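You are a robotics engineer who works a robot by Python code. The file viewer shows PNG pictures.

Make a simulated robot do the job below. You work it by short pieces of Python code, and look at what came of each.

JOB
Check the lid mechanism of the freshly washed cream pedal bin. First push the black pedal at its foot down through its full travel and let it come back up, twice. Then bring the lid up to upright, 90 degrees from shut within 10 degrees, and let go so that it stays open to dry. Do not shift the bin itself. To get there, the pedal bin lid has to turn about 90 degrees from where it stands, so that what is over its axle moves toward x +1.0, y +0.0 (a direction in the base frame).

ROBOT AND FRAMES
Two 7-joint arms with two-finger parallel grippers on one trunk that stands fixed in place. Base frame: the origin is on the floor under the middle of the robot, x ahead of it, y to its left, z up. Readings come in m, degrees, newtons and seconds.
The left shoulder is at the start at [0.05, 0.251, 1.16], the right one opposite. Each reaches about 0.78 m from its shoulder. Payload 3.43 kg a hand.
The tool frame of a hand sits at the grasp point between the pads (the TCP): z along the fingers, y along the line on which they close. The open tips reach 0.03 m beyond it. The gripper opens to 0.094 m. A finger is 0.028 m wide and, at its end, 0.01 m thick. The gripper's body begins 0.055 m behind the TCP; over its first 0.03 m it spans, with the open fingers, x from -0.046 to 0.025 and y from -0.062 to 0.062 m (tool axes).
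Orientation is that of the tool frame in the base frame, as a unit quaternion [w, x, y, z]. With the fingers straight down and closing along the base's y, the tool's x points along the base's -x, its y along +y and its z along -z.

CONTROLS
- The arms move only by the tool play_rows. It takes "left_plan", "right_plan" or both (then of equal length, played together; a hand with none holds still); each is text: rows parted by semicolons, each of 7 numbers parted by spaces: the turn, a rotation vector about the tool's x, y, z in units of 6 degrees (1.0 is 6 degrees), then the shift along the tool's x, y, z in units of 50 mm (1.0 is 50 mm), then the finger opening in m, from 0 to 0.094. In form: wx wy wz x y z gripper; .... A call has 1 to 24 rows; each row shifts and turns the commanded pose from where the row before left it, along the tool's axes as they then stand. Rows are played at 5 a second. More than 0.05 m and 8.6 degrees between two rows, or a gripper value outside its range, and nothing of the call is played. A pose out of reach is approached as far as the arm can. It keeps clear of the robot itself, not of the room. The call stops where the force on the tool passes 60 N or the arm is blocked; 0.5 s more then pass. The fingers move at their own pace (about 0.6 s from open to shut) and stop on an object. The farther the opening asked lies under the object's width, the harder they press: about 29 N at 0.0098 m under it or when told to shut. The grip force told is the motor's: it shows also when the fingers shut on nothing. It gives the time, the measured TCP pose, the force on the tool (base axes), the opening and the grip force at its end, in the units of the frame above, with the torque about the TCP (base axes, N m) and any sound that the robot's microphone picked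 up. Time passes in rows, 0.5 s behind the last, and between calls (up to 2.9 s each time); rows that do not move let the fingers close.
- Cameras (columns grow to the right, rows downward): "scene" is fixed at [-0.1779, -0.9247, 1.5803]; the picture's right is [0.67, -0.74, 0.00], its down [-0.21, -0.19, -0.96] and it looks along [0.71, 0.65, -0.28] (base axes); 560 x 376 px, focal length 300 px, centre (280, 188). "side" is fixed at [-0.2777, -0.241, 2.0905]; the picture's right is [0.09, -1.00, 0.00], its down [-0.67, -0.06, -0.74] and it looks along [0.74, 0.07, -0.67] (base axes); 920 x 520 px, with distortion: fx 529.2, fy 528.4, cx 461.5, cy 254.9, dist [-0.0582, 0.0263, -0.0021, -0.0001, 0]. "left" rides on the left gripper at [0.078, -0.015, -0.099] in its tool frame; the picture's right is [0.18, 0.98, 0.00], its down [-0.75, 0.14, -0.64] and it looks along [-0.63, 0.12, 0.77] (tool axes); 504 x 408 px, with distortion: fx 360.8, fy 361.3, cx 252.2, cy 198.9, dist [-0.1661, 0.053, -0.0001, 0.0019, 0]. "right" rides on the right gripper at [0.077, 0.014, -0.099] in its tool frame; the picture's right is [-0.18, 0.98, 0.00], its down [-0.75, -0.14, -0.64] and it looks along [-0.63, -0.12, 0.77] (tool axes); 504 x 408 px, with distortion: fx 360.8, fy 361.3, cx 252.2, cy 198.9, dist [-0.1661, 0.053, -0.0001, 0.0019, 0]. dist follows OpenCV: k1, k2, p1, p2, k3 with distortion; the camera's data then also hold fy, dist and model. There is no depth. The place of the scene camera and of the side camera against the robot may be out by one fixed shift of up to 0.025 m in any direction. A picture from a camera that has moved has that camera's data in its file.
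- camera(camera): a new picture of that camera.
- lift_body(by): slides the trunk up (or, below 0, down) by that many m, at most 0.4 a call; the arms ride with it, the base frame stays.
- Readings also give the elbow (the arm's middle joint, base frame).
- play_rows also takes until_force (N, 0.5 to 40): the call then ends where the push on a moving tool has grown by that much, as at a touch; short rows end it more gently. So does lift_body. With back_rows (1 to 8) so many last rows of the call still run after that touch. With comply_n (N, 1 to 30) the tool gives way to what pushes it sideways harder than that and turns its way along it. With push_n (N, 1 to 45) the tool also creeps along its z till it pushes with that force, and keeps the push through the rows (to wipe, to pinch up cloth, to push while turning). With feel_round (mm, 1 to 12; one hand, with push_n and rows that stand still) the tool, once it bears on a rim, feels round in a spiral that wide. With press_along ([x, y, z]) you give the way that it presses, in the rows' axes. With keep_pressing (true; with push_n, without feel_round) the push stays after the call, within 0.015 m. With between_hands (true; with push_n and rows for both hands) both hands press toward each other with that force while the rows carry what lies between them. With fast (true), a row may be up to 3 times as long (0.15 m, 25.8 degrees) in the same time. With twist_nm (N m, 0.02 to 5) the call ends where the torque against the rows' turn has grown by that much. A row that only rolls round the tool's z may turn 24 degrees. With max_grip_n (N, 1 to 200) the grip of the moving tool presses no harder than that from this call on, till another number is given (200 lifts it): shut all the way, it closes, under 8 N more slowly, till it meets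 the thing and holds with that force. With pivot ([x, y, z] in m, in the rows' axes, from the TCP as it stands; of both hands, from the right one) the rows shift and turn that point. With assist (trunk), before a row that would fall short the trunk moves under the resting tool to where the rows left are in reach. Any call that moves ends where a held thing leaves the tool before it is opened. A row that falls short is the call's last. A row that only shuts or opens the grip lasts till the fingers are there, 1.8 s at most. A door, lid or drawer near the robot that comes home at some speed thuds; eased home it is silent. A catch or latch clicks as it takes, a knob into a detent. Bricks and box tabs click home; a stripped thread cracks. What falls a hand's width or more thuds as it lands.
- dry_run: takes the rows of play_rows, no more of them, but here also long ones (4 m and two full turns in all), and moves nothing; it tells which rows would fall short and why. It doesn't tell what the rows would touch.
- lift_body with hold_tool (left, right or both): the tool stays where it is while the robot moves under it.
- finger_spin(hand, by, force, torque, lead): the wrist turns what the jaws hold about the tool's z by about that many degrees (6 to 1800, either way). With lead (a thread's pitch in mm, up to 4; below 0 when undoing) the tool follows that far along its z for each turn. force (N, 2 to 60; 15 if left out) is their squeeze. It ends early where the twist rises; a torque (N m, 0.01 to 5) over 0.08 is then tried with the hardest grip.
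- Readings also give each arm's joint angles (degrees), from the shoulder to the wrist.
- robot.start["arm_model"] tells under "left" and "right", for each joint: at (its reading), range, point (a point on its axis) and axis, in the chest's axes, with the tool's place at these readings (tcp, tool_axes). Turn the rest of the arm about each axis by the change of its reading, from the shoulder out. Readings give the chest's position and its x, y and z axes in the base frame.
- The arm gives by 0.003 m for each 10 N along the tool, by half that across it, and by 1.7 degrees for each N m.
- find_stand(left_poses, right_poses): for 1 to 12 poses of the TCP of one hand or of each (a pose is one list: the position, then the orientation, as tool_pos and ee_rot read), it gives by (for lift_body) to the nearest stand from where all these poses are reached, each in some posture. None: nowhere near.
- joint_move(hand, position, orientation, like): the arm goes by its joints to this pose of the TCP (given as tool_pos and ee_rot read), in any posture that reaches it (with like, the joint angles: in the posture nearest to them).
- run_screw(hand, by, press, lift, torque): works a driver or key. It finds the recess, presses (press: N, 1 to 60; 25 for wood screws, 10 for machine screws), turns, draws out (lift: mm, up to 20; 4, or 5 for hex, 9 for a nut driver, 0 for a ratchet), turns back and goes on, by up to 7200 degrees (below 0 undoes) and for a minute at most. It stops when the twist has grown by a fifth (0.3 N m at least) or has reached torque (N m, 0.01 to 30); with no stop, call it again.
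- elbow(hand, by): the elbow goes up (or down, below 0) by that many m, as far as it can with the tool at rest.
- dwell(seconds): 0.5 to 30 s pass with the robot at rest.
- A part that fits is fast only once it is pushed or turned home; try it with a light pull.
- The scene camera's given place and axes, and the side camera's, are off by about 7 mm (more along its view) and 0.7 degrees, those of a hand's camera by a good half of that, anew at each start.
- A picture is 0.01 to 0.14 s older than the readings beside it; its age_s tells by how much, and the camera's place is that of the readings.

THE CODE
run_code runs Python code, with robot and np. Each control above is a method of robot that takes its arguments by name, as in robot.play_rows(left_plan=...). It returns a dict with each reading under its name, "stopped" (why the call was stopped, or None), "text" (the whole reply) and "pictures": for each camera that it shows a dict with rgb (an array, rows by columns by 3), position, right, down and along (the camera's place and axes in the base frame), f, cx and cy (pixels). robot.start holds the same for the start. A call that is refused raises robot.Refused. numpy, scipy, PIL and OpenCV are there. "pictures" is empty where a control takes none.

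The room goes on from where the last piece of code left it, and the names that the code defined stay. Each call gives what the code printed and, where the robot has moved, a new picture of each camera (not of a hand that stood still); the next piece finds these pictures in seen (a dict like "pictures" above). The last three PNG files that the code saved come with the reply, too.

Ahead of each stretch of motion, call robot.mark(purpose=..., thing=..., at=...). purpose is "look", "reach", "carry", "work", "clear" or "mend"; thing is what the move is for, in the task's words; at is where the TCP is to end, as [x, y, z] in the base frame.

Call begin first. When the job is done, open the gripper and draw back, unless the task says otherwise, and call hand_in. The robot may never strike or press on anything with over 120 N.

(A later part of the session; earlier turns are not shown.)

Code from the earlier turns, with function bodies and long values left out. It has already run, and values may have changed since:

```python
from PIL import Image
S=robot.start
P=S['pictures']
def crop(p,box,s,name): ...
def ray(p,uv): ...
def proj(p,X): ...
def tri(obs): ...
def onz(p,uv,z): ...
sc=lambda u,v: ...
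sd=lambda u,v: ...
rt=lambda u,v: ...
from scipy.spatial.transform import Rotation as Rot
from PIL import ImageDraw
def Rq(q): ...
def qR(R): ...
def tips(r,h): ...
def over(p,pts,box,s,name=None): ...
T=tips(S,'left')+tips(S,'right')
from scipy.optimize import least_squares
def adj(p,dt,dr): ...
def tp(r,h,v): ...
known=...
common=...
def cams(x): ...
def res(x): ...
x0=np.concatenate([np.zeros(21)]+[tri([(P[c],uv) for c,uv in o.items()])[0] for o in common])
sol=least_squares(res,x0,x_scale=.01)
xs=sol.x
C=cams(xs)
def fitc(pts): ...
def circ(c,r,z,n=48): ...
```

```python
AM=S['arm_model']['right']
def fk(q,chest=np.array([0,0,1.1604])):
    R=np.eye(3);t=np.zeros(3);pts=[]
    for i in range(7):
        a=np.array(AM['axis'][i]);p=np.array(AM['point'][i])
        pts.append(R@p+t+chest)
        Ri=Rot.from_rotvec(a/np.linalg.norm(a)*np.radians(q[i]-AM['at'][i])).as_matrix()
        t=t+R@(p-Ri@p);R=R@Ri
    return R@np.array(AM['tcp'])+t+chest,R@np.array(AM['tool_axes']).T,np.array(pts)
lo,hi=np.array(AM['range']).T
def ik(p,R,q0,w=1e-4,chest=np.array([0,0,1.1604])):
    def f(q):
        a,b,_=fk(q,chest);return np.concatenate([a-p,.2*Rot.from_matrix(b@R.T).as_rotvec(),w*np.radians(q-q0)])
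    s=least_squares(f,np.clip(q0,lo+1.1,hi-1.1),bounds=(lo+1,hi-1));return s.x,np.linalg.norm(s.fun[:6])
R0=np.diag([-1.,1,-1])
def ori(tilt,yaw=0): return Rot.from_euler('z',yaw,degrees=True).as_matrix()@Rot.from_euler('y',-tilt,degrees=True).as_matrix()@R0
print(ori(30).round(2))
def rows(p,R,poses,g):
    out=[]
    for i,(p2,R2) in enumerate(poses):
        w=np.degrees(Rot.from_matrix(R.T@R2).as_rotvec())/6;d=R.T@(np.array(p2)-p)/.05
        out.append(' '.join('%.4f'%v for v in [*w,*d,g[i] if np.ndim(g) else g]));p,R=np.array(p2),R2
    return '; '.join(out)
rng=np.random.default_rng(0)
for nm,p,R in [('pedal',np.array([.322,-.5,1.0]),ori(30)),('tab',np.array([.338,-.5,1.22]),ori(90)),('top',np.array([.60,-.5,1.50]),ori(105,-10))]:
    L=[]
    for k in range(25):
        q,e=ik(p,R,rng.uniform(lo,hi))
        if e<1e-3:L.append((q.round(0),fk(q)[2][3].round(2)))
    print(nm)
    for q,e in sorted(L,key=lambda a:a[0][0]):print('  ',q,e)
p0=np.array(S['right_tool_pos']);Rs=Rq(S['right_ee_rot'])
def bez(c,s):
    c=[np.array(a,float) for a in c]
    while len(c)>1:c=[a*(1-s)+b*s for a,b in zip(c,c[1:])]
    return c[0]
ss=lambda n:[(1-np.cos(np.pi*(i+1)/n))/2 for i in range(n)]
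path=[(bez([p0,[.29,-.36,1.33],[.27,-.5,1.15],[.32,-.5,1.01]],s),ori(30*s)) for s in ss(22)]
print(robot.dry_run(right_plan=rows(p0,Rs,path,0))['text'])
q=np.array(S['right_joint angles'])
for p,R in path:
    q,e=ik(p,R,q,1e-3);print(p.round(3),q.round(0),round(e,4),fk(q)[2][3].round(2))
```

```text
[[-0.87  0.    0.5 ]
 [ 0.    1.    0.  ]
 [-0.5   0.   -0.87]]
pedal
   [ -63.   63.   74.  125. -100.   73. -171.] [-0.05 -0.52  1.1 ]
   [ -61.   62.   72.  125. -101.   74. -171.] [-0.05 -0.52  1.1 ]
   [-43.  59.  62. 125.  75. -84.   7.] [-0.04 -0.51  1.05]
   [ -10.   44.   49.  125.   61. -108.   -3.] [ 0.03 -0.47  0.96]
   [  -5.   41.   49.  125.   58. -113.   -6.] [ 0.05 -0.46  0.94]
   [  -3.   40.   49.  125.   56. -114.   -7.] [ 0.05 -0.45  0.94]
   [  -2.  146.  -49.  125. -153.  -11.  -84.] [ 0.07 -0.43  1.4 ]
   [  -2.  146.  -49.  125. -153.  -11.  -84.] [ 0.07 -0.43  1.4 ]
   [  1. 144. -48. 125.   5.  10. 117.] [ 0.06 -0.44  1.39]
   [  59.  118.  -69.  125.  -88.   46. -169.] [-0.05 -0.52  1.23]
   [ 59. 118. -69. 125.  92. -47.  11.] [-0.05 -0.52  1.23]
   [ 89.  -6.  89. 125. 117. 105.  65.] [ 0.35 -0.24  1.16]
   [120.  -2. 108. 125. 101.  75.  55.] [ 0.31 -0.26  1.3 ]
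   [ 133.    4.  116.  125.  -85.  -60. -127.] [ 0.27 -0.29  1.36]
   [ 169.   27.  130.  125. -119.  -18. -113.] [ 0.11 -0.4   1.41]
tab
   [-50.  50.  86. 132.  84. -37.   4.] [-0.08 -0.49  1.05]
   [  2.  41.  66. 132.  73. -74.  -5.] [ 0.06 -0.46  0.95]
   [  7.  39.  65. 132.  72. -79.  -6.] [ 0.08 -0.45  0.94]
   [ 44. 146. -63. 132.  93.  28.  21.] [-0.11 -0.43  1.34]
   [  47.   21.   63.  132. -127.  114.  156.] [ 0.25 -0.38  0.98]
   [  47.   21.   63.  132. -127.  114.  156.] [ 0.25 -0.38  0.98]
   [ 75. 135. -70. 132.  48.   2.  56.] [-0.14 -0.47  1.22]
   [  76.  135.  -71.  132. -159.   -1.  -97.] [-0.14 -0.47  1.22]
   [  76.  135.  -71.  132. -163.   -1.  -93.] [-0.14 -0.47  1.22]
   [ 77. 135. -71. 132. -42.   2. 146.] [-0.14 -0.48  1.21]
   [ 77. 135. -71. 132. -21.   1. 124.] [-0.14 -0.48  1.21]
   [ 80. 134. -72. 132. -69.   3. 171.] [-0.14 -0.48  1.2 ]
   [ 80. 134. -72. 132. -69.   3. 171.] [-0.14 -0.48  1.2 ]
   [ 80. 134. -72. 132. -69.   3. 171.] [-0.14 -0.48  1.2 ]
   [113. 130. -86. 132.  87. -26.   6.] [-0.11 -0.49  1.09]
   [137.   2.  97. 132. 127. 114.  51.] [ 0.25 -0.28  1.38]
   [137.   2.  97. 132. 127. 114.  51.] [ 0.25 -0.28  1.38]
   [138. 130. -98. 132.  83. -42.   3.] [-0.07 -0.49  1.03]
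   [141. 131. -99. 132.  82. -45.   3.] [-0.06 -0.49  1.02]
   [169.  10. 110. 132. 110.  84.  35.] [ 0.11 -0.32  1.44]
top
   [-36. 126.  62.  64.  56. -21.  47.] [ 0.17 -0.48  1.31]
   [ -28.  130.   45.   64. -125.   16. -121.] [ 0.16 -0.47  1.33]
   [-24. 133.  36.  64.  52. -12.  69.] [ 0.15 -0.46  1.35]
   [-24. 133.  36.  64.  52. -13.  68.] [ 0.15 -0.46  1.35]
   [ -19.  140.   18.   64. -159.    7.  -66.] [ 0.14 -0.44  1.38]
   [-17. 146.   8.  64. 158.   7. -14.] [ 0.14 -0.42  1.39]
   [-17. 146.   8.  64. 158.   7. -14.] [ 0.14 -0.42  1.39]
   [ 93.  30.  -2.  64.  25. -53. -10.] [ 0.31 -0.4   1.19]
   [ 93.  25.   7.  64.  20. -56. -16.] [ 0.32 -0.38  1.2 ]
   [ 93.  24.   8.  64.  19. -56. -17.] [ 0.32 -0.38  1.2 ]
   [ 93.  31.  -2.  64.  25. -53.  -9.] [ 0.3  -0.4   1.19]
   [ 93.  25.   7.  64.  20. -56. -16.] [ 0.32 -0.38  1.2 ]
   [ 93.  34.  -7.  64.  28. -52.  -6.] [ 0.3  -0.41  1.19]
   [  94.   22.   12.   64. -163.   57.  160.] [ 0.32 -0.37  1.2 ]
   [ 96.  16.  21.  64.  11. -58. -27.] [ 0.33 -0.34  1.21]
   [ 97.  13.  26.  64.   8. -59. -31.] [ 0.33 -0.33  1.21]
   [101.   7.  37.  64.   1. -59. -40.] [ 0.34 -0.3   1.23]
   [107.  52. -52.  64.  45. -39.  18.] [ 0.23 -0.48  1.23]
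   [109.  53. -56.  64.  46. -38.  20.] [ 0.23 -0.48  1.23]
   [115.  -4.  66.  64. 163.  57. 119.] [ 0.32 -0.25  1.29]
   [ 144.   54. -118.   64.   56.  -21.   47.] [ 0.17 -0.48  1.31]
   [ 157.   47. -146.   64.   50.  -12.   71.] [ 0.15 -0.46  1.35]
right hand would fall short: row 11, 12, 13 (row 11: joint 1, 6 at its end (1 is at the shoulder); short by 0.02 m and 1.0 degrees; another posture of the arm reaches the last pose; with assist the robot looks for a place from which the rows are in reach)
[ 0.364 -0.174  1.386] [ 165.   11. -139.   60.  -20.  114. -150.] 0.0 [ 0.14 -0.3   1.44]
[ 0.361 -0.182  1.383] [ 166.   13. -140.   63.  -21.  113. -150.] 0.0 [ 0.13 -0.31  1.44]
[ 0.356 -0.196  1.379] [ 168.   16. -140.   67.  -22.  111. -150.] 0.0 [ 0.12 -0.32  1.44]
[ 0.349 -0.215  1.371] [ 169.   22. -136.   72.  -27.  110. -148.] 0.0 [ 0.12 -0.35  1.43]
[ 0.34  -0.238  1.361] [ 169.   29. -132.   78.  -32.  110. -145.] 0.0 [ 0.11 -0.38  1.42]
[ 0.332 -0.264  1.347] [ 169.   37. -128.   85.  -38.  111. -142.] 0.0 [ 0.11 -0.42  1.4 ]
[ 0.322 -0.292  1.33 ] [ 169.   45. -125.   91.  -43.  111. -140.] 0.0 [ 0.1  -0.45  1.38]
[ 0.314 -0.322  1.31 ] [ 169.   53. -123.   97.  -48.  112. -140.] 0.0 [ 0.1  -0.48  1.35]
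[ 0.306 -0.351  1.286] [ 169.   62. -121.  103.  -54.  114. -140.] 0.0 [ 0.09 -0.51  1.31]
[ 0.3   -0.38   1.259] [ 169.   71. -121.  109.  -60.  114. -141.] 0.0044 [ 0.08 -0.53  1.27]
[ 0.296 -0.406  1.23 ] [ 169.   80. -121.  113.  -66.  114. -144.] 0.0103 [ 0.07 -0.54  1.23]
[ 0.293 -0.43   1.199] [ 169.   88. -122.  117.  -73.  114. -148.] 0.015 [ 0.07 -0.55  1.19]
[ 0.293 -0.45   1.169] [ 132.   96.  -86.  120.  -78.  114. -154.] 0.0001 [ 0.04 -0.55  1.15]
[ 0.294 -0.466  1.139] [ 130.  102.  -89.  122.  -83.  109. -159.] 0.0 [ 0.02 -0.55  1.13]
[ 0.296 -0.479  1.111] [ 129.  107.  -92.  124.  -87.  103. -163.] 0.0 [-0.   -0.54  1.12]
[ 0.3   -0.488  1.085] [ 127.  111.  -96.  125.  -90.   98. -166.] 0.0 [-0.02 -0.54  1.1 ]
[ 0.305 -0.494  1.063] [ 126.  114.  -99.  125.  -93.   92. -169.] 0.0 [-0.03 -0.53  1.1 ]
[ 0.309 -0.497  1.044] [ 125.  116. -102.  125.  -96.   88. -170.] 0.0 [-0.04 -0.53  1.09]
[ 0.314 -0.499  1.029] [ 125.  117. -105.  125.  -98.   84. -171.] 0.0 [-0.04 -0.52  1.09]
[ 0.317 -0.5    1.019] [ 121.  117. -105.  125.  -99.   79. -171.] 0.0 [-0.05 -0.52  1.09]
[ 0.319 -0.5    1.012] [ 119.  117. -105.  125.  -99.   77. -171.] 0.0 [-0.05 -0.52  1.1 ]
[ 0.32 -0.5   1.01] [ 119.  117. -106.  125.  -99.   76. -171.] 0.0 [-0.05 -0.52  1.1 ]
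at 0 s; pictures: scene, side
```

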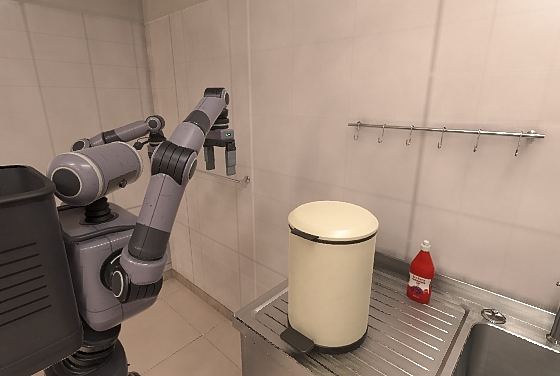

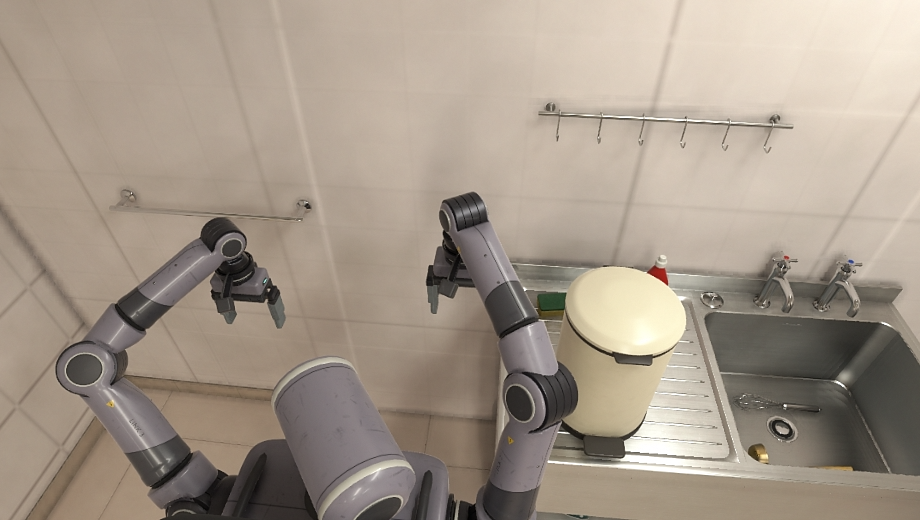

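```python
def ori(tilt,yaw=0,roll=0): return Rot.from_euler('z',yaw,degrees=True).as_matrix()@Rot.from_euler('y',-tilt,degrees=True).as_matrix()@R0@Rot.from_euler('z',roll,degrees=True).as_matrix()
def slerp(Ra,Rb,s): return Ra@Rot.from_rotvec(s*Rot.from_matrix(Ra.T@Rb).as_rotvec()).as_matrix()
def ik2(p,R,q0,chest=np.array([0,0,1.1604])):
    def f(q):
        a,b,_=fk(q,chest);m=np.maximum(0,25-np.minimum(q-lo,hi-q))
        return np.concatenate([a-p,.2*Rot.from_matrix(b@R.T).as_rotvec(),1e-3*np.radians(q-q0),6e-4*np.radians(m)])
    s=least_squares(f,np.clip(q0,lo+.6,hi-.6),bounds=(lo+.5,hi-.5));return s.x,np.linalg.norm(s.fun[:6])
H=np.array([.63,-.5,1.25])
for yaw,roll in [(0,0),(-20,0),(0,20),(0,-20)]:
    Rp=ori(35,yaw,roll)
    a=[(bez([p0,[.30,-.36,1.33],[.26,-.49,1.15],[.318,-.495,1.01]],s),slerp(Rs,Rp,min(1,s*1.7))) for s in np.linspace(0,1,9)[1:]]
    Rt=ori(90,0,roll)
    b=[(bez([a[-1][0],[.29,-.5,1.08],[.30,-.5,1.19],[.335,-.5,1.22]],s),slerp(Rp,Rt,s)) for s in np.linspace(0,1,7)[1:]]
    c=[]
    for th in np.linspace(0,90,7)[1:]:
        R=ori(90+th*.15,0,roll);t=np.radians(th)
        c.append((H+.263*np.array([-np.cos(t),0,np.sin(t)])-R@np.array([-.014,0,.03]),R))
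    print(yaw,roll,robot.dry_run(right_plan=rows(p0,Rs,a+b+c,0))['text'])
    q=np.array(S['right_joint angles'])
    for p,R in a+b+c:
        q,e=ik2(p,R,q);print('  ',p.round(3),q.round(0),round(e,4),fk(q)[2][3].round(2))
```

```text
.] 0.0 [ 0.1  -0.47  1.36]
   [ 0.306 -0.355  1.28 ] [ 169.   69. -116.  111.  -62.  110. -138.] 0.0 [ 0.08 -0.52  1.28]
   [ 0.295 -0.402  1.23 ] [ 167.   88. -111.  122.  -73.  112. -143.] 0.0 [ 0.06 -0.55  1.19]
   [ 0.29  -0.44   1.176] [ 161.  105. -106.  129.  -84.  111. -153.] 0.0 [ 0.04 -0.54  1.1 ]
   [ 0.292 -0.469  1.12 ] [ 154.  116. -106.  131.  -93.  106. -164.] 0.0 [ 0.01 -0.53  1.06]
   [ 0.301 -0.487  1.064] [ 144.  123. -109.  130.  -99.   95. -171.] 0.0 [-0.03 -0.51  1.04]
   [ 0.318 -0.495  1.01 ] [ 118.  121. -106.  128. -101.   71. -171.] 0.0001 [-0.07 -0.52  1.09]
   [ 0.307 -0.497  1.048] [  81.  127.  -80.  132.  -90.   45. -171.] 0.0034 [-0.11 -0.5   1.19]
   [ 0.302 -0.499  1.089] [  90.  132.  -80.  135.  -90.   45. -171.] 0.0095 [-0.13 -0.49  1.16]
   [ 0.303 -0.499  1.13 ] [ 101.  133.  -80.  136.  -90.   46. -171.] 0.012 [-0.13 -0.48  1.13]
   [ 0.309 -0.5    1.168] [ 107.  133.  -80.  135.  -90.   43. -171.] 0.0112 [-0.13 -0.48  1.11]
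   [ 0.32  -0.5    1.199] [ 104.  133.  -79.  134.  -90.   32. -171.] 0.0078 [-0.13 -0.48  1.12]
   [ 0.335 -0.5    1.22 ] [  94.  132.  -78.  133.  -90.   13. -171.] 0.002 [-0.13 -0.49  1.15]
   [ 0.347 -0.5    1.303] [  94.  123.  -61.  126.  -87.   25. -166.] 0.0 [-0.1  -0.51  1.16]
   [ 0.373 -0.5    1.365] [  92.  110.  -49.  117.  -93.   35. -161.] 0.0 [-0.04 -0.54  1.17]
   [ 0.416 -0.5    1.419] [  95.   93.  -44.  106. -102.   46. -161.] 0.0 [ 0.05 -0.55  1.17]
   [ 0.471 -0.5    1.459] [ 101.   77.  -45.   92. -109.   49. -165.] 0.0 [ 0.13 -0.54  1.19]
   [ 0.535 -0.5    1.484] [ 105.   64.  -48.   77. -113.   45. -171.] 0.0 [ 0.18 -0.51  1.21]
   [ 0.604 -0.5    1.492] [ 135.   57. -103.   60.  -91.   20. -171.] 0.0025 [ 0.18 -0.49  1.28]
-20 0 right hand would fall short: row 20 (row 20: joint 7 at its end (1 is at the shoulder); short by 0.005 m and 0.0 degrees; another posture of the arm reaches the last pose; with assist the robot looks for a place from which the rows are in reach)
   [ 0.342 -0.239  1.36 ] [ 169.   30. -130.   81.  -36.  108. -139.] 0.0 [ 0.11 -0.39  1.42]
   [ 0.322 -0.301  1.324] [ 169.   49. -121.   98.  -51.  109. -130.] 0.0 [ 0.1  -0.47  1.36]
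   [ 0.306 -0.355  1.28 ] [ 169.   66. -116.  112.  -64.  112. -125.] 0.0 [ 0.08 -0.52  1.29]
   [ 0.295 -0.402  1.23 ] [ 169.   84. -114.  125.  -77.  114. -125.] 0.0 [ 0.07 -0.54  1.21]
   [ 0.29  -0.44   1.176] [ 161.  100. -108.  134.  -91.  114. -131.] 0.0 [ 0.04 -0.55  1.13]
   [ 0.292 -0.469  1.12 ] [ 153.  112. -108.  136. -101.  109. -141.] 0.0 [ 0.01 -0.53  1.07]
   [ 0.301 -0.487  1.064] [ 147.  121. -113.  136. -111.  100. -148.] 0.0 [-0.02 -0.52  1.04]
   [ 0.318 -0.495  1.01 ] [ 143.  125. -122.  134. -120.   89. -150.] 0.0 [-0.03 -0.51  1.03]
   [ 0.307 -0.497  1.048] [ 144.  131. -113.  138. -116.   87. -157.] 0.0 [-0.05 -0.49  1.01]
   [ 0.302 -0.499  1.089] [ 146.  133. -106.  139. -111.   84. -162.] 0.0 [-0.05 -0.48  1.  ]
   [ 0.303 -0.499  1.13 ] [ 148.  134. -101.  138. -106.   79. -166.] 0.0 [-0.05 -0.48  1.  ]
   [ 0.309 -0.5    1.168] [ 150.  133.  -99.  137. -103.   73. -170.] 0.0 [-0.04 -0.48  1.  ]
   [ 0.32  -0.5    1.199] [ 134.  131.  -92.  135.  -98.   52. -171.] 0.0001 [-0.08 -0.49  1.03]
   [ 0.335 -0.5    1.22 ] [  96.  132.  -78.  133.  -90.   14. -171.] 0.002 [-0.13 -0.49  1.15]
   [ 0.347 -0.5    1.303] [  95.  123.  -62.  126.  -88.   26. -166.] 0.0 [-0.1  -0.51  1.16]
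   [ 0.373 -0.5    1.365] [  93.  110.  -51.  117.  -93.   36. -161.] 0.0 [-0.04 -0.54  1.17]
   [ 0.416 -0.5    1.419] [  97.   93.  -45.  106. -102.   46. -161.] 0.0 [ 0.05 -0.55  1.17]
   [ 0.471 -0.5    1.459] [ 102.   77.  -46.   92. -109.   49. -165.] 0.0 [ 0.13 -0.54  1.19]
   [ 0.535 -0.5    1.484] [ 106.   65.  -49.   77. -113.   45. -171.] 0.0 [ 0.18 -0.51  1.21]
   [ 0.604 -0.5    1.492] [ 135.   57. -103.   60.  -91.   20. -171.] 0.0025 [ 0.18 -0.49  1.28]
0 20 every row is in reach
   [ 0.342 -0.239  1.36 ] [ 169.   31. -130.   81.  -35.  107. -139.] 0.0 [ 0.11 -0.39  1.42]
   [ 0.322 -0.301  1.324] [ 169.   52. -121.   97.  -49.  107. -129.] 0.0 [ 0.1  -0.47  1.35]
   [ 0.306 -0.355  1.28 ] [ 169.   70. -115.  111.  -61.  109. -125.] 0.0 [ 0.08 -0.52  1.28]
   [ 0.295 -0.402  1.23 ] [ 167.   88. -110.  122.  -73.  111. -126.] 0.0 [ 0.06 -0.55  1.19]
   [ 0.29  -0.44   1.176] [ 161.  105. -106.  129.  -84.  111. -133.] 0.0 [ 0.04 -0.54  1.1 ]
   [ 0.292 -0.469  1.12 ] [ 154.  116. -106.  131.  -93.  106. -144.] 0.0 [ 0.01 -0.53  1.06]
   [ 0.301 -0.487  1.064] [ 148.  124. -111.  130. -101.   98. -152.] 0.0 [-0.02 -0.51  1.03]
   [ 0.318 -0.495  1.01 ] [ 145.  128. -120.  128. -108.   88. -156.] 0.0 [-0.04 -0.5   1.02]
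   [ 0.307 -0.497  1.048] [ 146.  133. -111.  132. -104.   86. -159.] 0.0 [-0.05 -0.48  1.  ]
   [ 0.302 -0.499  1.089] [ 148.  134. -105.  133. -100.   84. -160.] 0.0 [-0.05 -0.48  0.99]
   [ 0.303 -0.499  1.13 ] [ 151.  134. -101.  133.  -97.   80. -160.] 0.0 [-0.04 -0.48  0.99]
   [ 0.309 -0.5    1.168] [ 152.  133.  -99.  133.  -96.   74. -160.] 0.0 [-0.04 -0.48  0.99]
   [ 0.32  -0.5    1.199] [ 154.  133. -100.  133.  -97.   66. -159.] 0.0 [-0.03 -0.48  0.99]
   [ 0.335 -0.5    1.22 ] [ 155.  133. -104.  132. -100.   54. -160.] 0.0 [-0.03 -0.48  0.99]
   [ 0.347 -0.495  1.304] [ 156.  117.  -99.  127. -101.   57. -148.] 0.0 [ 0.   -0.53  1.05]
   [ 0.373 -0.495  1.366] [ 154.  104.  -98.  118. -102.   54. -143.] 0.0 [ 0.03 -0.54  1.11]
   [ 0.416 -0.495  1.419] [ 152.   92.  -98.  106. -104.   48. -140.] 0.0 [ 0.06 -0.55  1.17]
   [ 0.471 -0.495  1.46 ] [ 147.   80. -100.   93. -104.   40. -140.] 0.0 [ 0.09 -0.54  1.22]
   [ 0.535 -0.495  1.485] [ 141.   68. -100.   78. -101.   31. -142.] 0.0 [ 0.13 -0.52  1.26]
   [ 0.604 -0.495  1.493] [ 132.   57.  -98.   60.  -92.   22. -153.] 0.0 [ 0.19 -0.49  1.28]
0 -20 right hand would fall short: row 6, 7, 8, 9, 10, 11, 12, 13, 14, 15, 16, 17, 18, 19, 20 (row 6: joint 1, 6, 7 at its end (1 is at the shoulder); short by 0.063 m and 0.0 degrees; another posture of the arm reaches the last pose; with assist the robot looks for a place from which the rows are in reach)
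   [ 0.342 -0.239  1.36 ] [ 169.   30. -130.   81.  -36.  108. -148.] 0.0 [ 0.11 -0.39  1.42]
   [ 0.322 -0.301  1.324] [ 169.   50. -121.   98.  -50.  108. -146.] 0.0 [ 0.1  -0.47  1.36]
   [ 0.306 -0.355  1.28 ] [ 169.   69. -116.  112.  -62.  110. -150.] 0.0 [ 0.08 -0.52  1.28]
   [ 0.295 -0.402  1.23 ] [ 167.   88. -111.  123.  -74.  112. -159.] 0.0 [ 0.06 -0.55  1.19]
   [ 0.29  -0.44   1.176] [ 169.  105. -113.  130.  -85.  113. -171.] 0.0036 [ 0.05 -0.54  1.1 ]
   [ 0.292 -0.469  1.12 ] [ 125.  111.  -86.  134.  -90.   96. -171.] 0.0287 [-0.02 -0.54  1.11]
   [ 0.301 -0.487  1.064] [  38.  137.  -53.  137.  -90.   29. -171.] 0.0304 [-0.07 -0.47  1.33]
   [ 0.318 -0.495  1.01 ] [  10.  141.  -52.  131.  -90.    1. -171.] 0.0131 [ 0.02 -0.45  1.38]
   [ 0.307 -0.497  1.048] [  18.  146.  -60.  132. -137.  -10. -127.] 0.0001 [-0.02 -0.43  1.39]
   [ 0.302 -0.499  1.089] [  36.  146.  -65.  133. -163.  -10. -105.] 0.001 [-0.08 -0.43  1.36]
   [ 0.303 -0.499  1.13 ] [  47.  146.  -66.  133. -163.  -11. -107.] 0.0055 [-0.12 -0.43  1.33]
   [ 0.309 -0.5    1.168] [  55.  146.  -66.  133. -163.  -10. -106.] 0.0012 [-0.14 -0.43  1.3 ]
   [ 0.32  -0.5    1.199] [  63.  143.  -66.  133. -160.   -7. -111.] 0.0 [-0.15 -0.45  1.27]
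   [ 0.335 -0.5    1.22 ] [  76.  136.  -71.  132. -158.   -2. -118.] 0.0 [-0.14 -0.47  1.22]
   [ 0.347 -0.505  1.304] [  60.  138.  -50.  125. -150.   -5. -111.] 0.0 [-0.13 -0.46  1.28]
   [ 0.373 -0.505  1.366] [  48.  138.  -36.  116. -146.   -6. -107.] 0.0 [-0.1  -0.46  1.32]
   [ 0.416 -0.505  1.419] [  34.  137.  -23.  105. -143.   -6. -105.] 0.0 [-0.05 -0.46  1.35]
   [ 0.471 -0.505  1.46 ] [  18.  136.  -10.   91. -141.   -6. -104.] 0.0 [ 0.   -0.46  1.37]
   [ 0.535 -0.505  1.485] [  -1.  136.    4.   76. -139.   -7. -104.] 0.0 [ 0.07 -0.46  1.38]
   [ 0.604 -0.505  1.493] [ -21.  139.   17.   57. -137.  -10. -106.] 0.0 [ 0.15 -0.44  1.37]
at 0 s; pictures: scene, side
```

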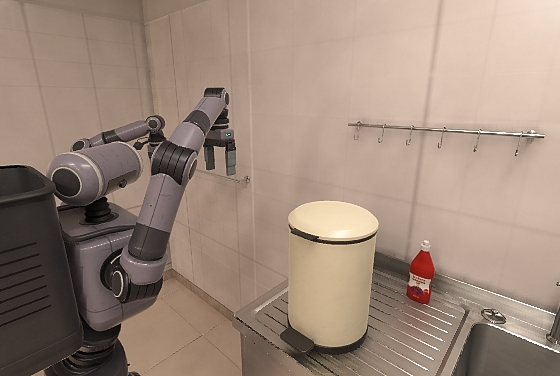

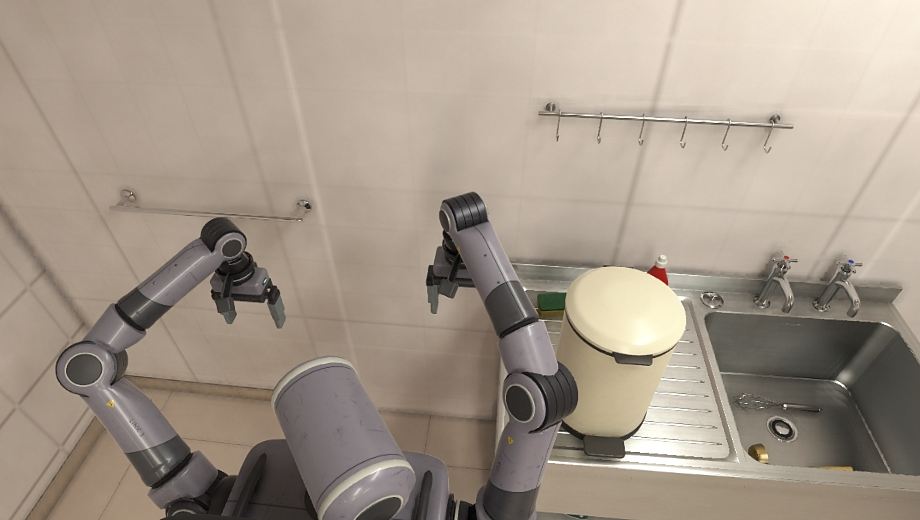

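```python
hand=np.array([[x,y,.03] for x in(-.014,.014) for y in(-.01,.01)]+[[x,y,z] for x in(-.046,.025) for y in(-.062,0,.062) for z in(-.055,-.085,-.11)]+[[x,y,z] for x in(.06,.095) for y in(-.005,.035) for z in(-.085,-.115)]+[[.05*np.cos(t),.05*np.sin(t),z] for t in np.arange(0,6.28,.785) for z in(-.14,-.19,-.23)])
def clear(p,R):
    X=p+hand@R.T;dr=np.linalg.norm(X[:,:2]-[.499,-.5],axis=1)-.126;dz=X[:,2]-1.285
    d=np.where((dr>0)&(dz>0),np.hypot(dr,dz),np.maximum(dr,dz))
    dt=np.linalg.norm(np.maximum(0,np.abs(X-[.365,-.5,1.25])-[.014,.04,.005]),axis=1)
    return round(d.min(),3),round(dt.min(),3)
Rp=ori(35,-14,6);cp=np.array([.014,0,.03])
pre=np.array([.337,-.5,.97])-Rp@cp
sm=lambda s:1-(1-min(1,s))**2
pathA=[(bez([p0,[.28,-.34,1.33],[.27,-.48,1.17],pre],s),slerp(Rs,Rp,sm(s*1.3))) for s in ss(20)]
print(pre,[clear(*a) for a in pathA])
planA=rows(p0,Rs,pathA,np.clip(np.linspace(.085,-.085,20),0,1))
print(robot.dry_run(right_plan=planA)['text'])
```

```text
[ 0.33101633 -0.5000163   1.00256064] [(np.float64(0.219), np.float64(0.291)), (np.float64(0.213), np.float64(0.283)), (np.float64(0.203), np.float64(0.268)), (np.float64(0.186), np.float64(0.245)), (np.float64(0.166), np.float64(0.218)), (np.float64(0.144), np.float64(0.186)), (np.float64(0.123), np.float64(0.151)), (np.float64(0.105), np.float64(0.117)), (np.float64(0.09), np.float64(0.087)), (np.float64(0.078), np.float64(0.068)), (np.float64(0.068), np.float64(0.066)), (np.float64(0.06), np.float64(0.054)), (np.float64(0.051), np.float64(0.062)), (np.float64(0.042), np.float64(0.072)), (np.float64(0.034), np.float64(0.078)), (np.float64(0.027), np.float64(0.09)), (np.float64(0.021), np.float64(0.1)), (np.float64(0.016), np.float64(0.103)), (np.float64(0.012), np.float64(0.104)), (np.float64(0.011), np.float64(0.105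))]
every row is in reach
at 0 s; pictures: scene, side
```

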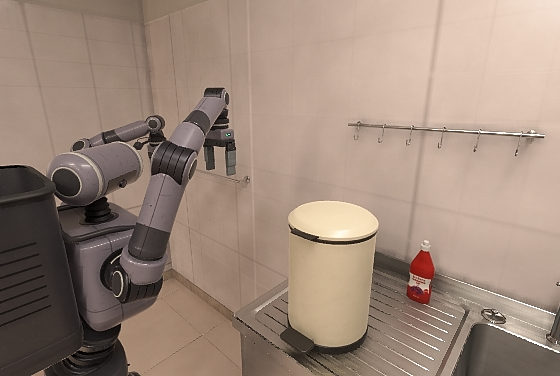

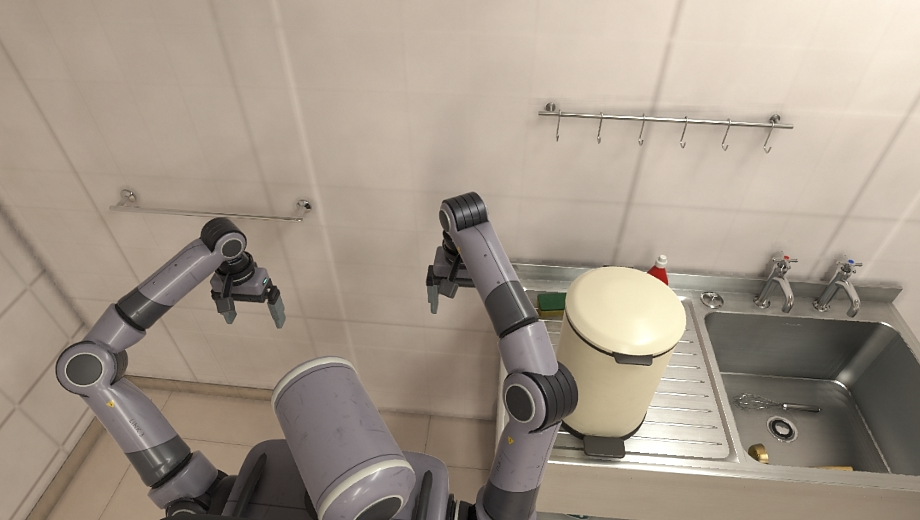

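```python
pre=np.array([.332,-.5,.972])-Rp@cp
pathA=[(bez([p0,[.28,-.34,1.33],[.27,-.48,1.17],pre],s),slerp(Rs,Rp,sm(s*1.3))) for s in ss(20)]
planA=rows(p0,Rs,pathA,np.clip(np.linspace(.085,-.085,20),0,1))
robot.mark(purpose='reach',thing='black pedal',at=[float(v) for v in pre])
r=robot.play_rows(right_plan=planA);print(r['text'])
```

```text
time: 4.3
left_tool_pos: [0.3761, 0.2508, 1.294]
left_ee_rot: [0.002, -0.001, 1.0, 0.0]
left_ft_force: [-0.1, 0.0, 0.3]
left_torque: [0.01, 0.01, 0.03]
left_grip_width: 0.0938
left_grasp_force: 0.1
left_joint angles: [-25.7, 142.5, 60.0, 84.7, 136.5, -108.8, 41.6]
left_elbow: [0.1641, 0.4184, 1.3764]
right_tool_pos: [0.3253, -0.4986, 1.0042]
right_ee_rot: [0.3, 0.169, 0.939, -0.024]
right_ft_force: [0.1, -0.4, -0.4]
right_torque: [0.02, -0.02, 0.0]
right_grip_width: 0.0001
right_grasp_force: 22.5
right_joint angles: [133.2, 121.7, -117.5, 131.5, -115.2, 80.4, -148.1]
right_elbow: [-0.0456, -0.5139, 1.0563]
right joints allow a turn about the tool's z of: [330.0, -20.0]
trunk travel left (down, up): [-0.375, 0.057]
chest position: [0.0, -0.0002, 1.1603]
chest axes: [[1.0, 0.0, 0.0], [0.0, 1.0, 0.0], [0.0, 0.0, 1.0]]
at 4 s; pictures: scene, right, side
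```

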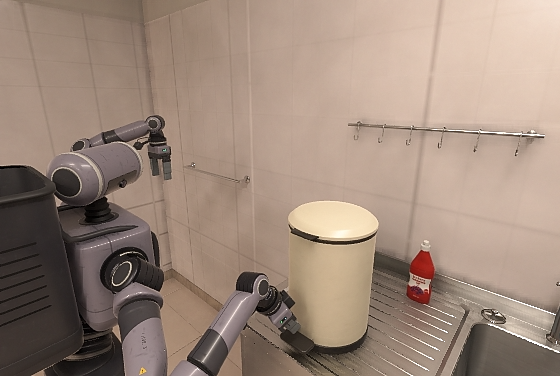

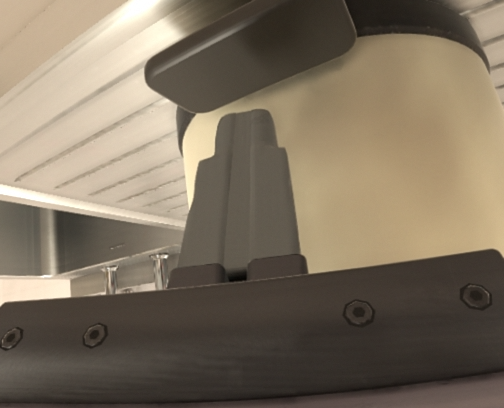

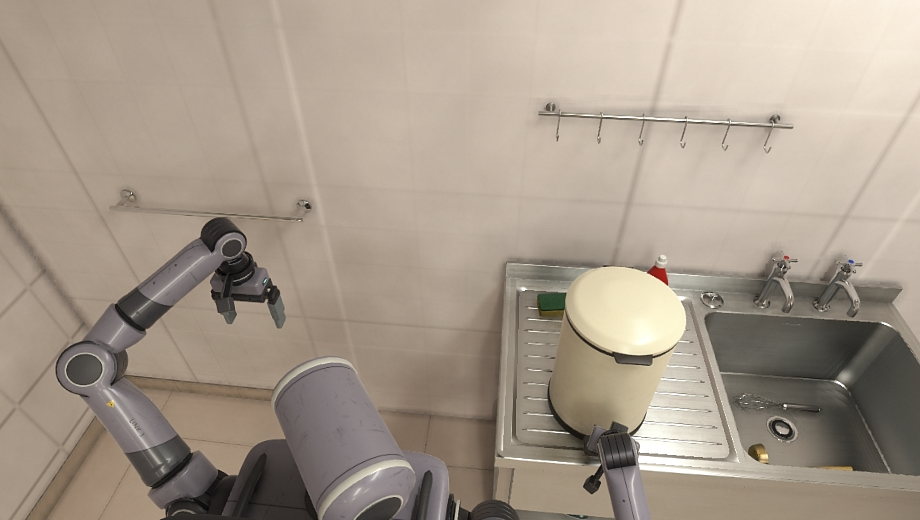

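```python
V1=dict(seen)
ped=[[x,y,.943] for x in(.3225,.37) for y in np.linspace(-.546,-.453,6)]
over(seen['right'],ped+[tp(r,'right',cp)]+circ([.499,-.5],.122,.923,120)[45:75],(0,0,504,260),3,'a.png')
def fx(k,src=None):
    q=dict(C[k]);q['rgb']=(src or seen)[k]['rgb'];return q
over(fx('scene'),ped+[tp(r,'right',cp)],(250,280,350,376),10,'b.png')
for z in(.935,.94,.945):print([onz(seen['right'],a,z) for a in[(205,113),(340,55),(160,72),(270,8),(170,100),(352,20)]])
```

```text
[array([ 0.3737, -0.5434,  0.935 ]), array([ 0.3735, -0.4619,  0.935 ]), array([ 0.3273, -0.537 ,  0.935 ]), array([ 0.3242, -0.4777,  0.935 ]), array([ 0.349, -0.549,  0.935]), array([ 0.352 , -0.4505,  0.935 ])]
[array([ 0.3663, -0.539 ,  0.94  ]), array([ 0.3662, -0.4612,  0.94  ]), array([ 0.322 , -0.5328,  0.94  ]), array([ 0.3191, -0.4763,  0.94  ]), array([ 0.3428, -0.5443,  0.94  ]), array([ 0.3457, -0.4504,  0.94  ])]
[array([ 0.359 , -0.5345,  0.945 ]), array([ 0.3588, -0.4606,  0.945 ]), array([ 0.3168, -0.5287,  0.945 ]), array([ 0.3141, -0.4749,  0.945 ]), array([ 0.3366, -0.5396,  0.945 ]), array([ 0.3393, -0.4503,  0.945 ])]
at 4 s; pictures: a.png, b.png
```

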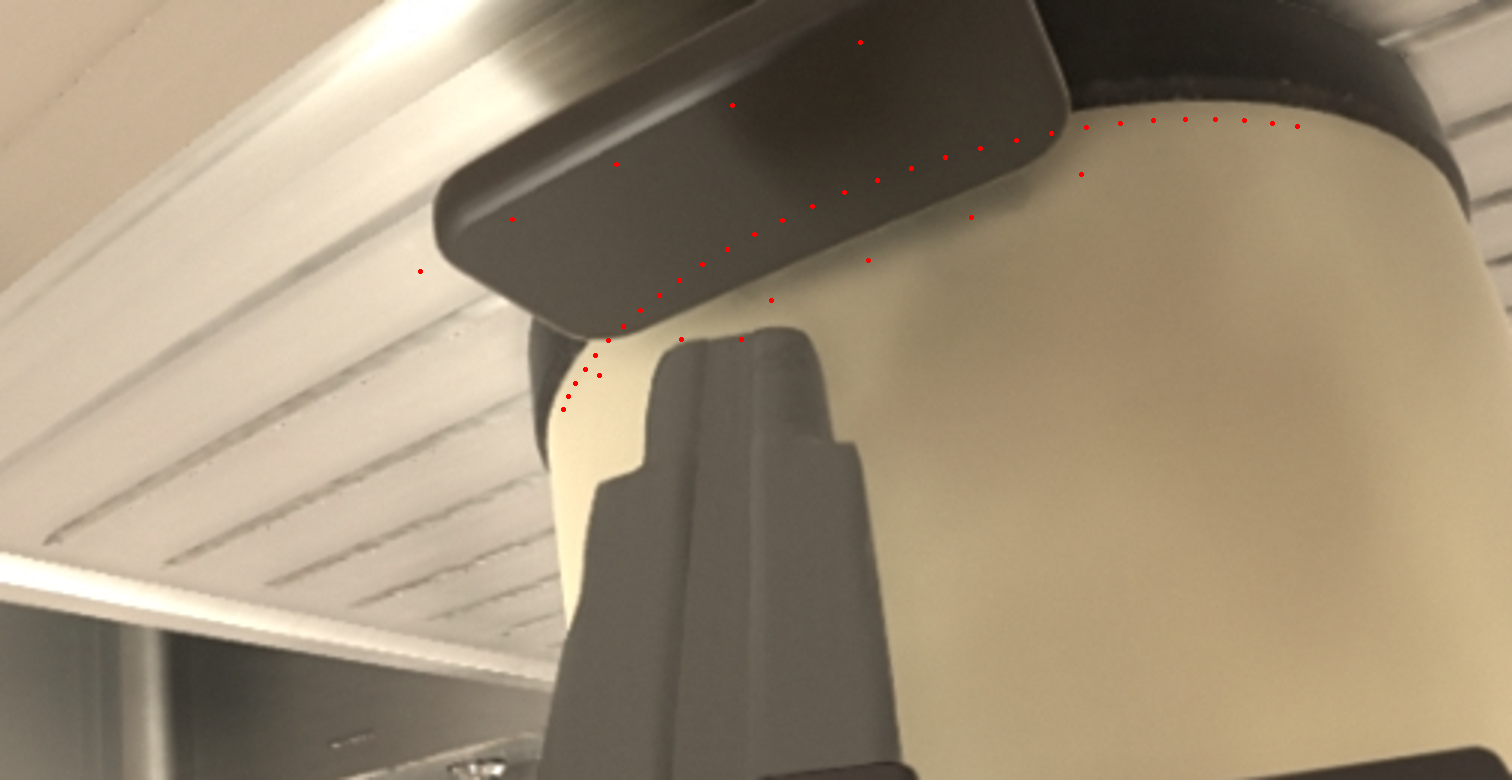

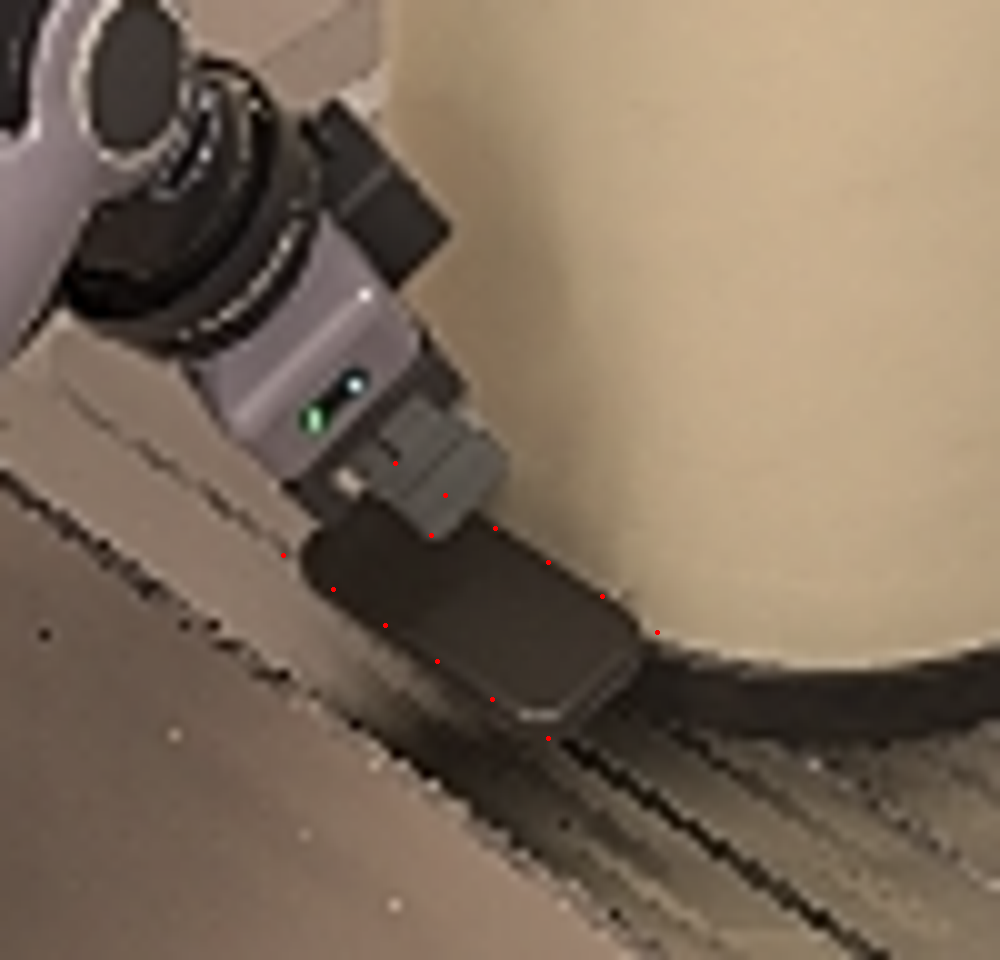

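```python
def cur(r): return np.array(r['right_tool_pos']),Rq(r['right_ee_rot'])
def brief(r):
    print('\n'.join(l for l in r['text'].split('\n') if not l.startswith(('left','chest ax'))));print('tip',tp(r,'right',cp).round(4))
p,R=cur(r);c0=tp(r,'right',cp)
c1=np.array([.338,-.5,.944])
cs=[c0+(c1-c0)*s for s in np.linspace(0,1,6)[1:]]+[c1-[0,0,.002*i] for i in range(1,20)]
path=[(c-R@cp,R) for c in cs]
robot.mark(purpose='work',thing='black pedal',at=[float(v) for v in path[-1][0]])
r=robot.play_rows(right_plan=rows(p,R,path,0),until_force=20);brief(r)
```

```text
time: 9.8
right_tool_pos: [0.3327, -0.5006, 0.9442]
right_ee_rot: [0.303, 0.167, 0.938, -0.024]
right_ft_force: [-2.1, -1.8, 8.8]
right_torque: [-0.1, 0.05, 0.01]
right_grip_width: 0.0001
right_grasp_force: 22.8
right_joint angles: [119.2, 119.0, -123.0, 128.5, -122.8, 62.2, -142.7]
right_elbow: [-0.0572, -0.5201, 1.0871]
right joints allow a turn about the tool's z of: [340.0, -30.0]
trunk travel left (down, up): [-0.375, 0.057]
chest position: [-0.0006, -0.0009, 1.1593]
heard: click
tip [ 0.3389 -0.5008  0.9117]
at 10 s; pictures: scene, right, side
```

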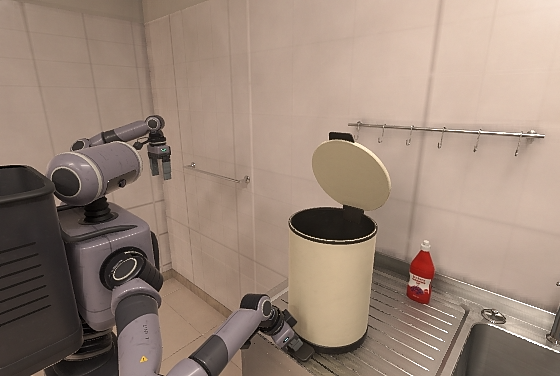

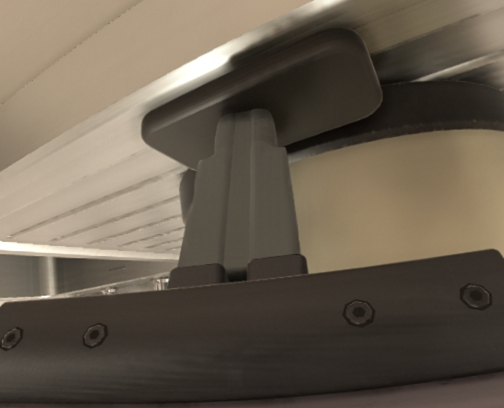

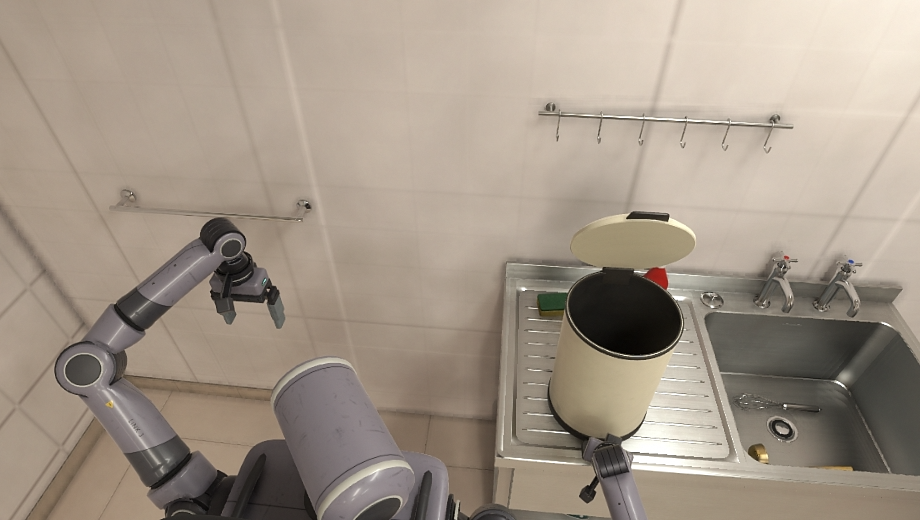

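```python
print(r['stopped']);V2=dict(seen);r_press1=r
over(fx('scene'),[],(280,120,400,255),8,'a.png')
over(fx('side'),[],(555,200,705,370),7,'b.png')
over(seen['right'],[],(100,0,504,240),3,'c.png')
```

```text
None
at 10 s; pictures: a.png, b.png, c.png
```

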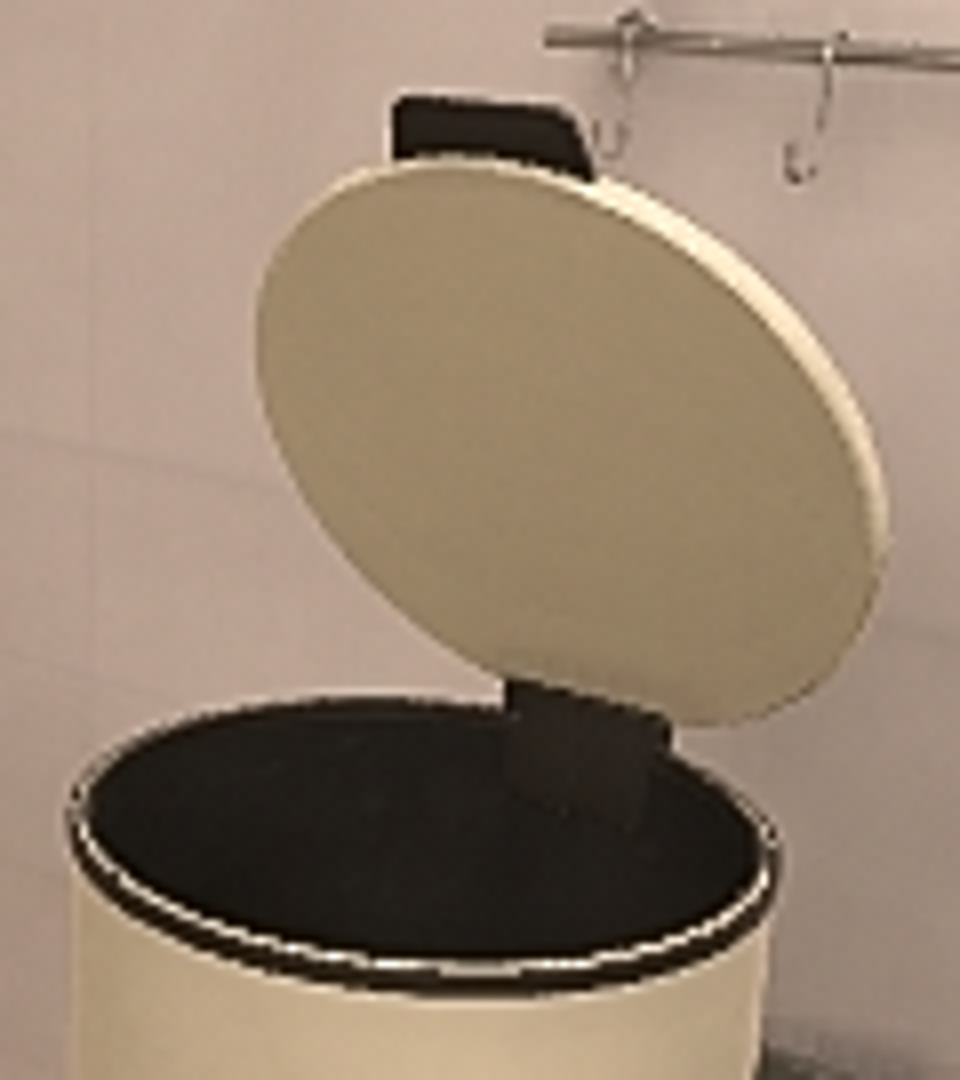

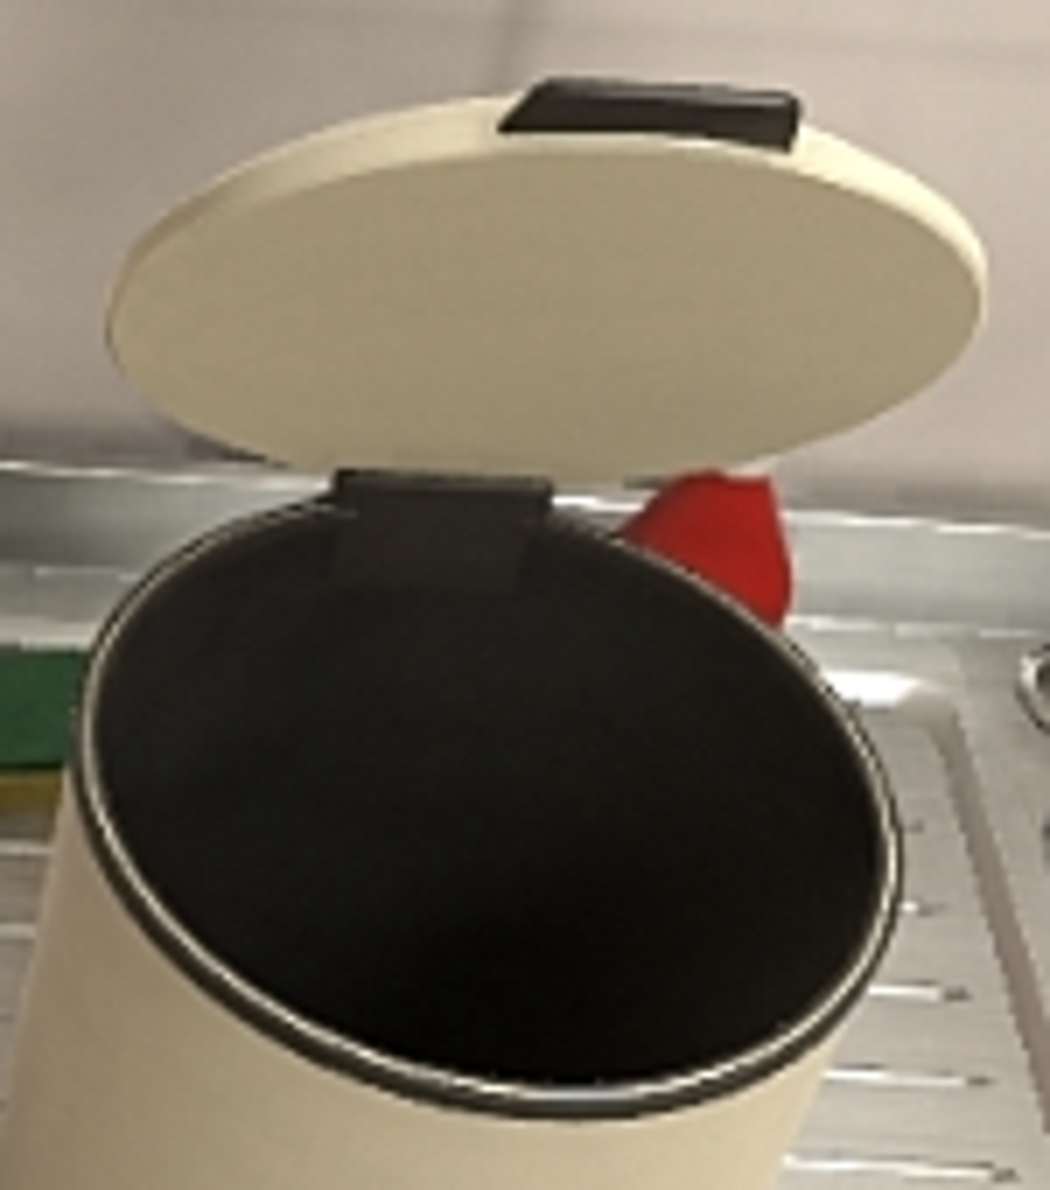

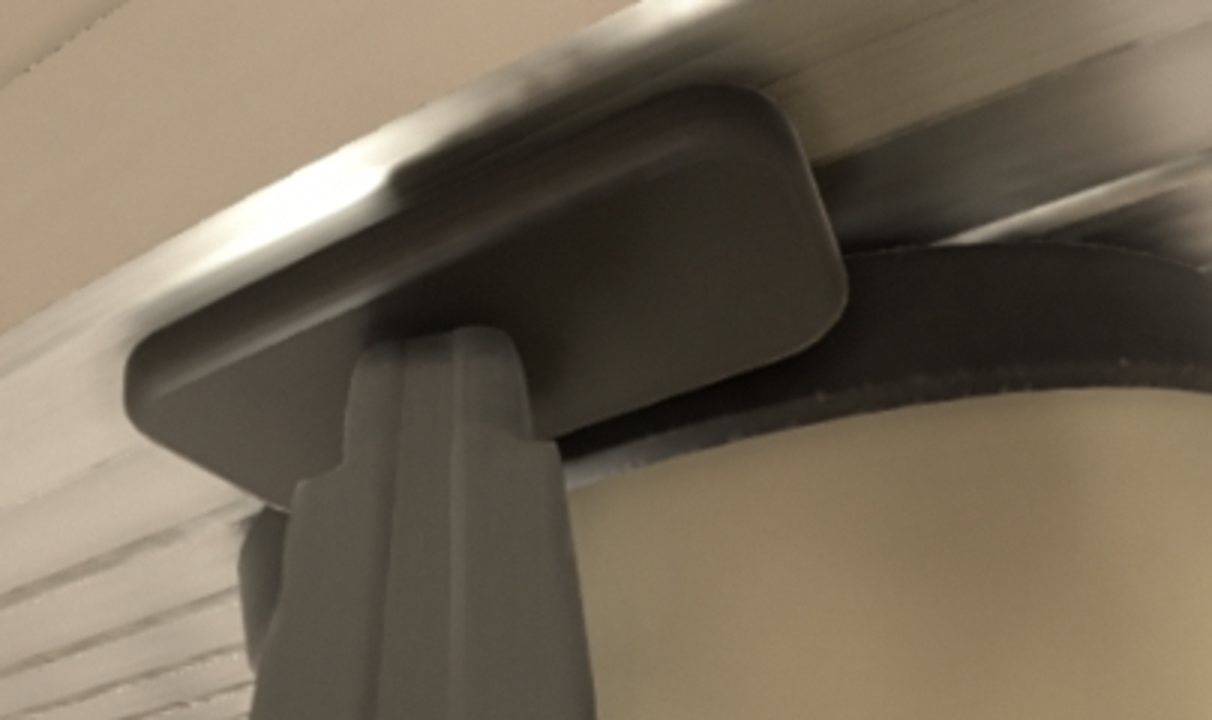

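```python
p,R=cur(r)
path=[(p-[0,0,.0012*i],R) for i in range(1,8)]
robot.mark(purpose='work',thing='black pedal',at=[float(v) for v in path[-1][0]])
r=robot.play_rows(right_plan=rows(p,R,path,0),until_force=8);brief(r);print(r['stopped'])
```

```text
time: 11.4
right_tool_pos: [0.3328, -0.5009, 0.9447]
right_ee_rot: [0.306, 0.167, 0.937, -0.023]
right_ft_force: [-0.6, -0.1, 4.7]
right_torque: [-0.01, 0.02, -0.03]
right_grip_width: 0.0001
right_grasp_force: 22.5
right_joint angles: [118.5, 119.1, -122.4, 128.6, -122.6, 61.6, -142.7]
right_elbow: [-0.0597, -0.5156, 1.0886]
right joints allow a turn about the tool's z of: [340.0, -30.0]
trunk travel left (down, up): [-0.376, 0.056]
chest position: [-0.0001, -0.001, 1.1592]
stopped in row 6 (right hand): the force on the tool changed by as much as was asked; the commanded pose now lies on the row's line, as far along as the tool got
tip [ 0.3392 -0.5011  0.9122]
stopped in row 6 (right hand): the force on the tool changed by as much as was asked; the commanded pose now lies on the row's line, as far along as the tool got
at 11 s; pictures: scene, side
```

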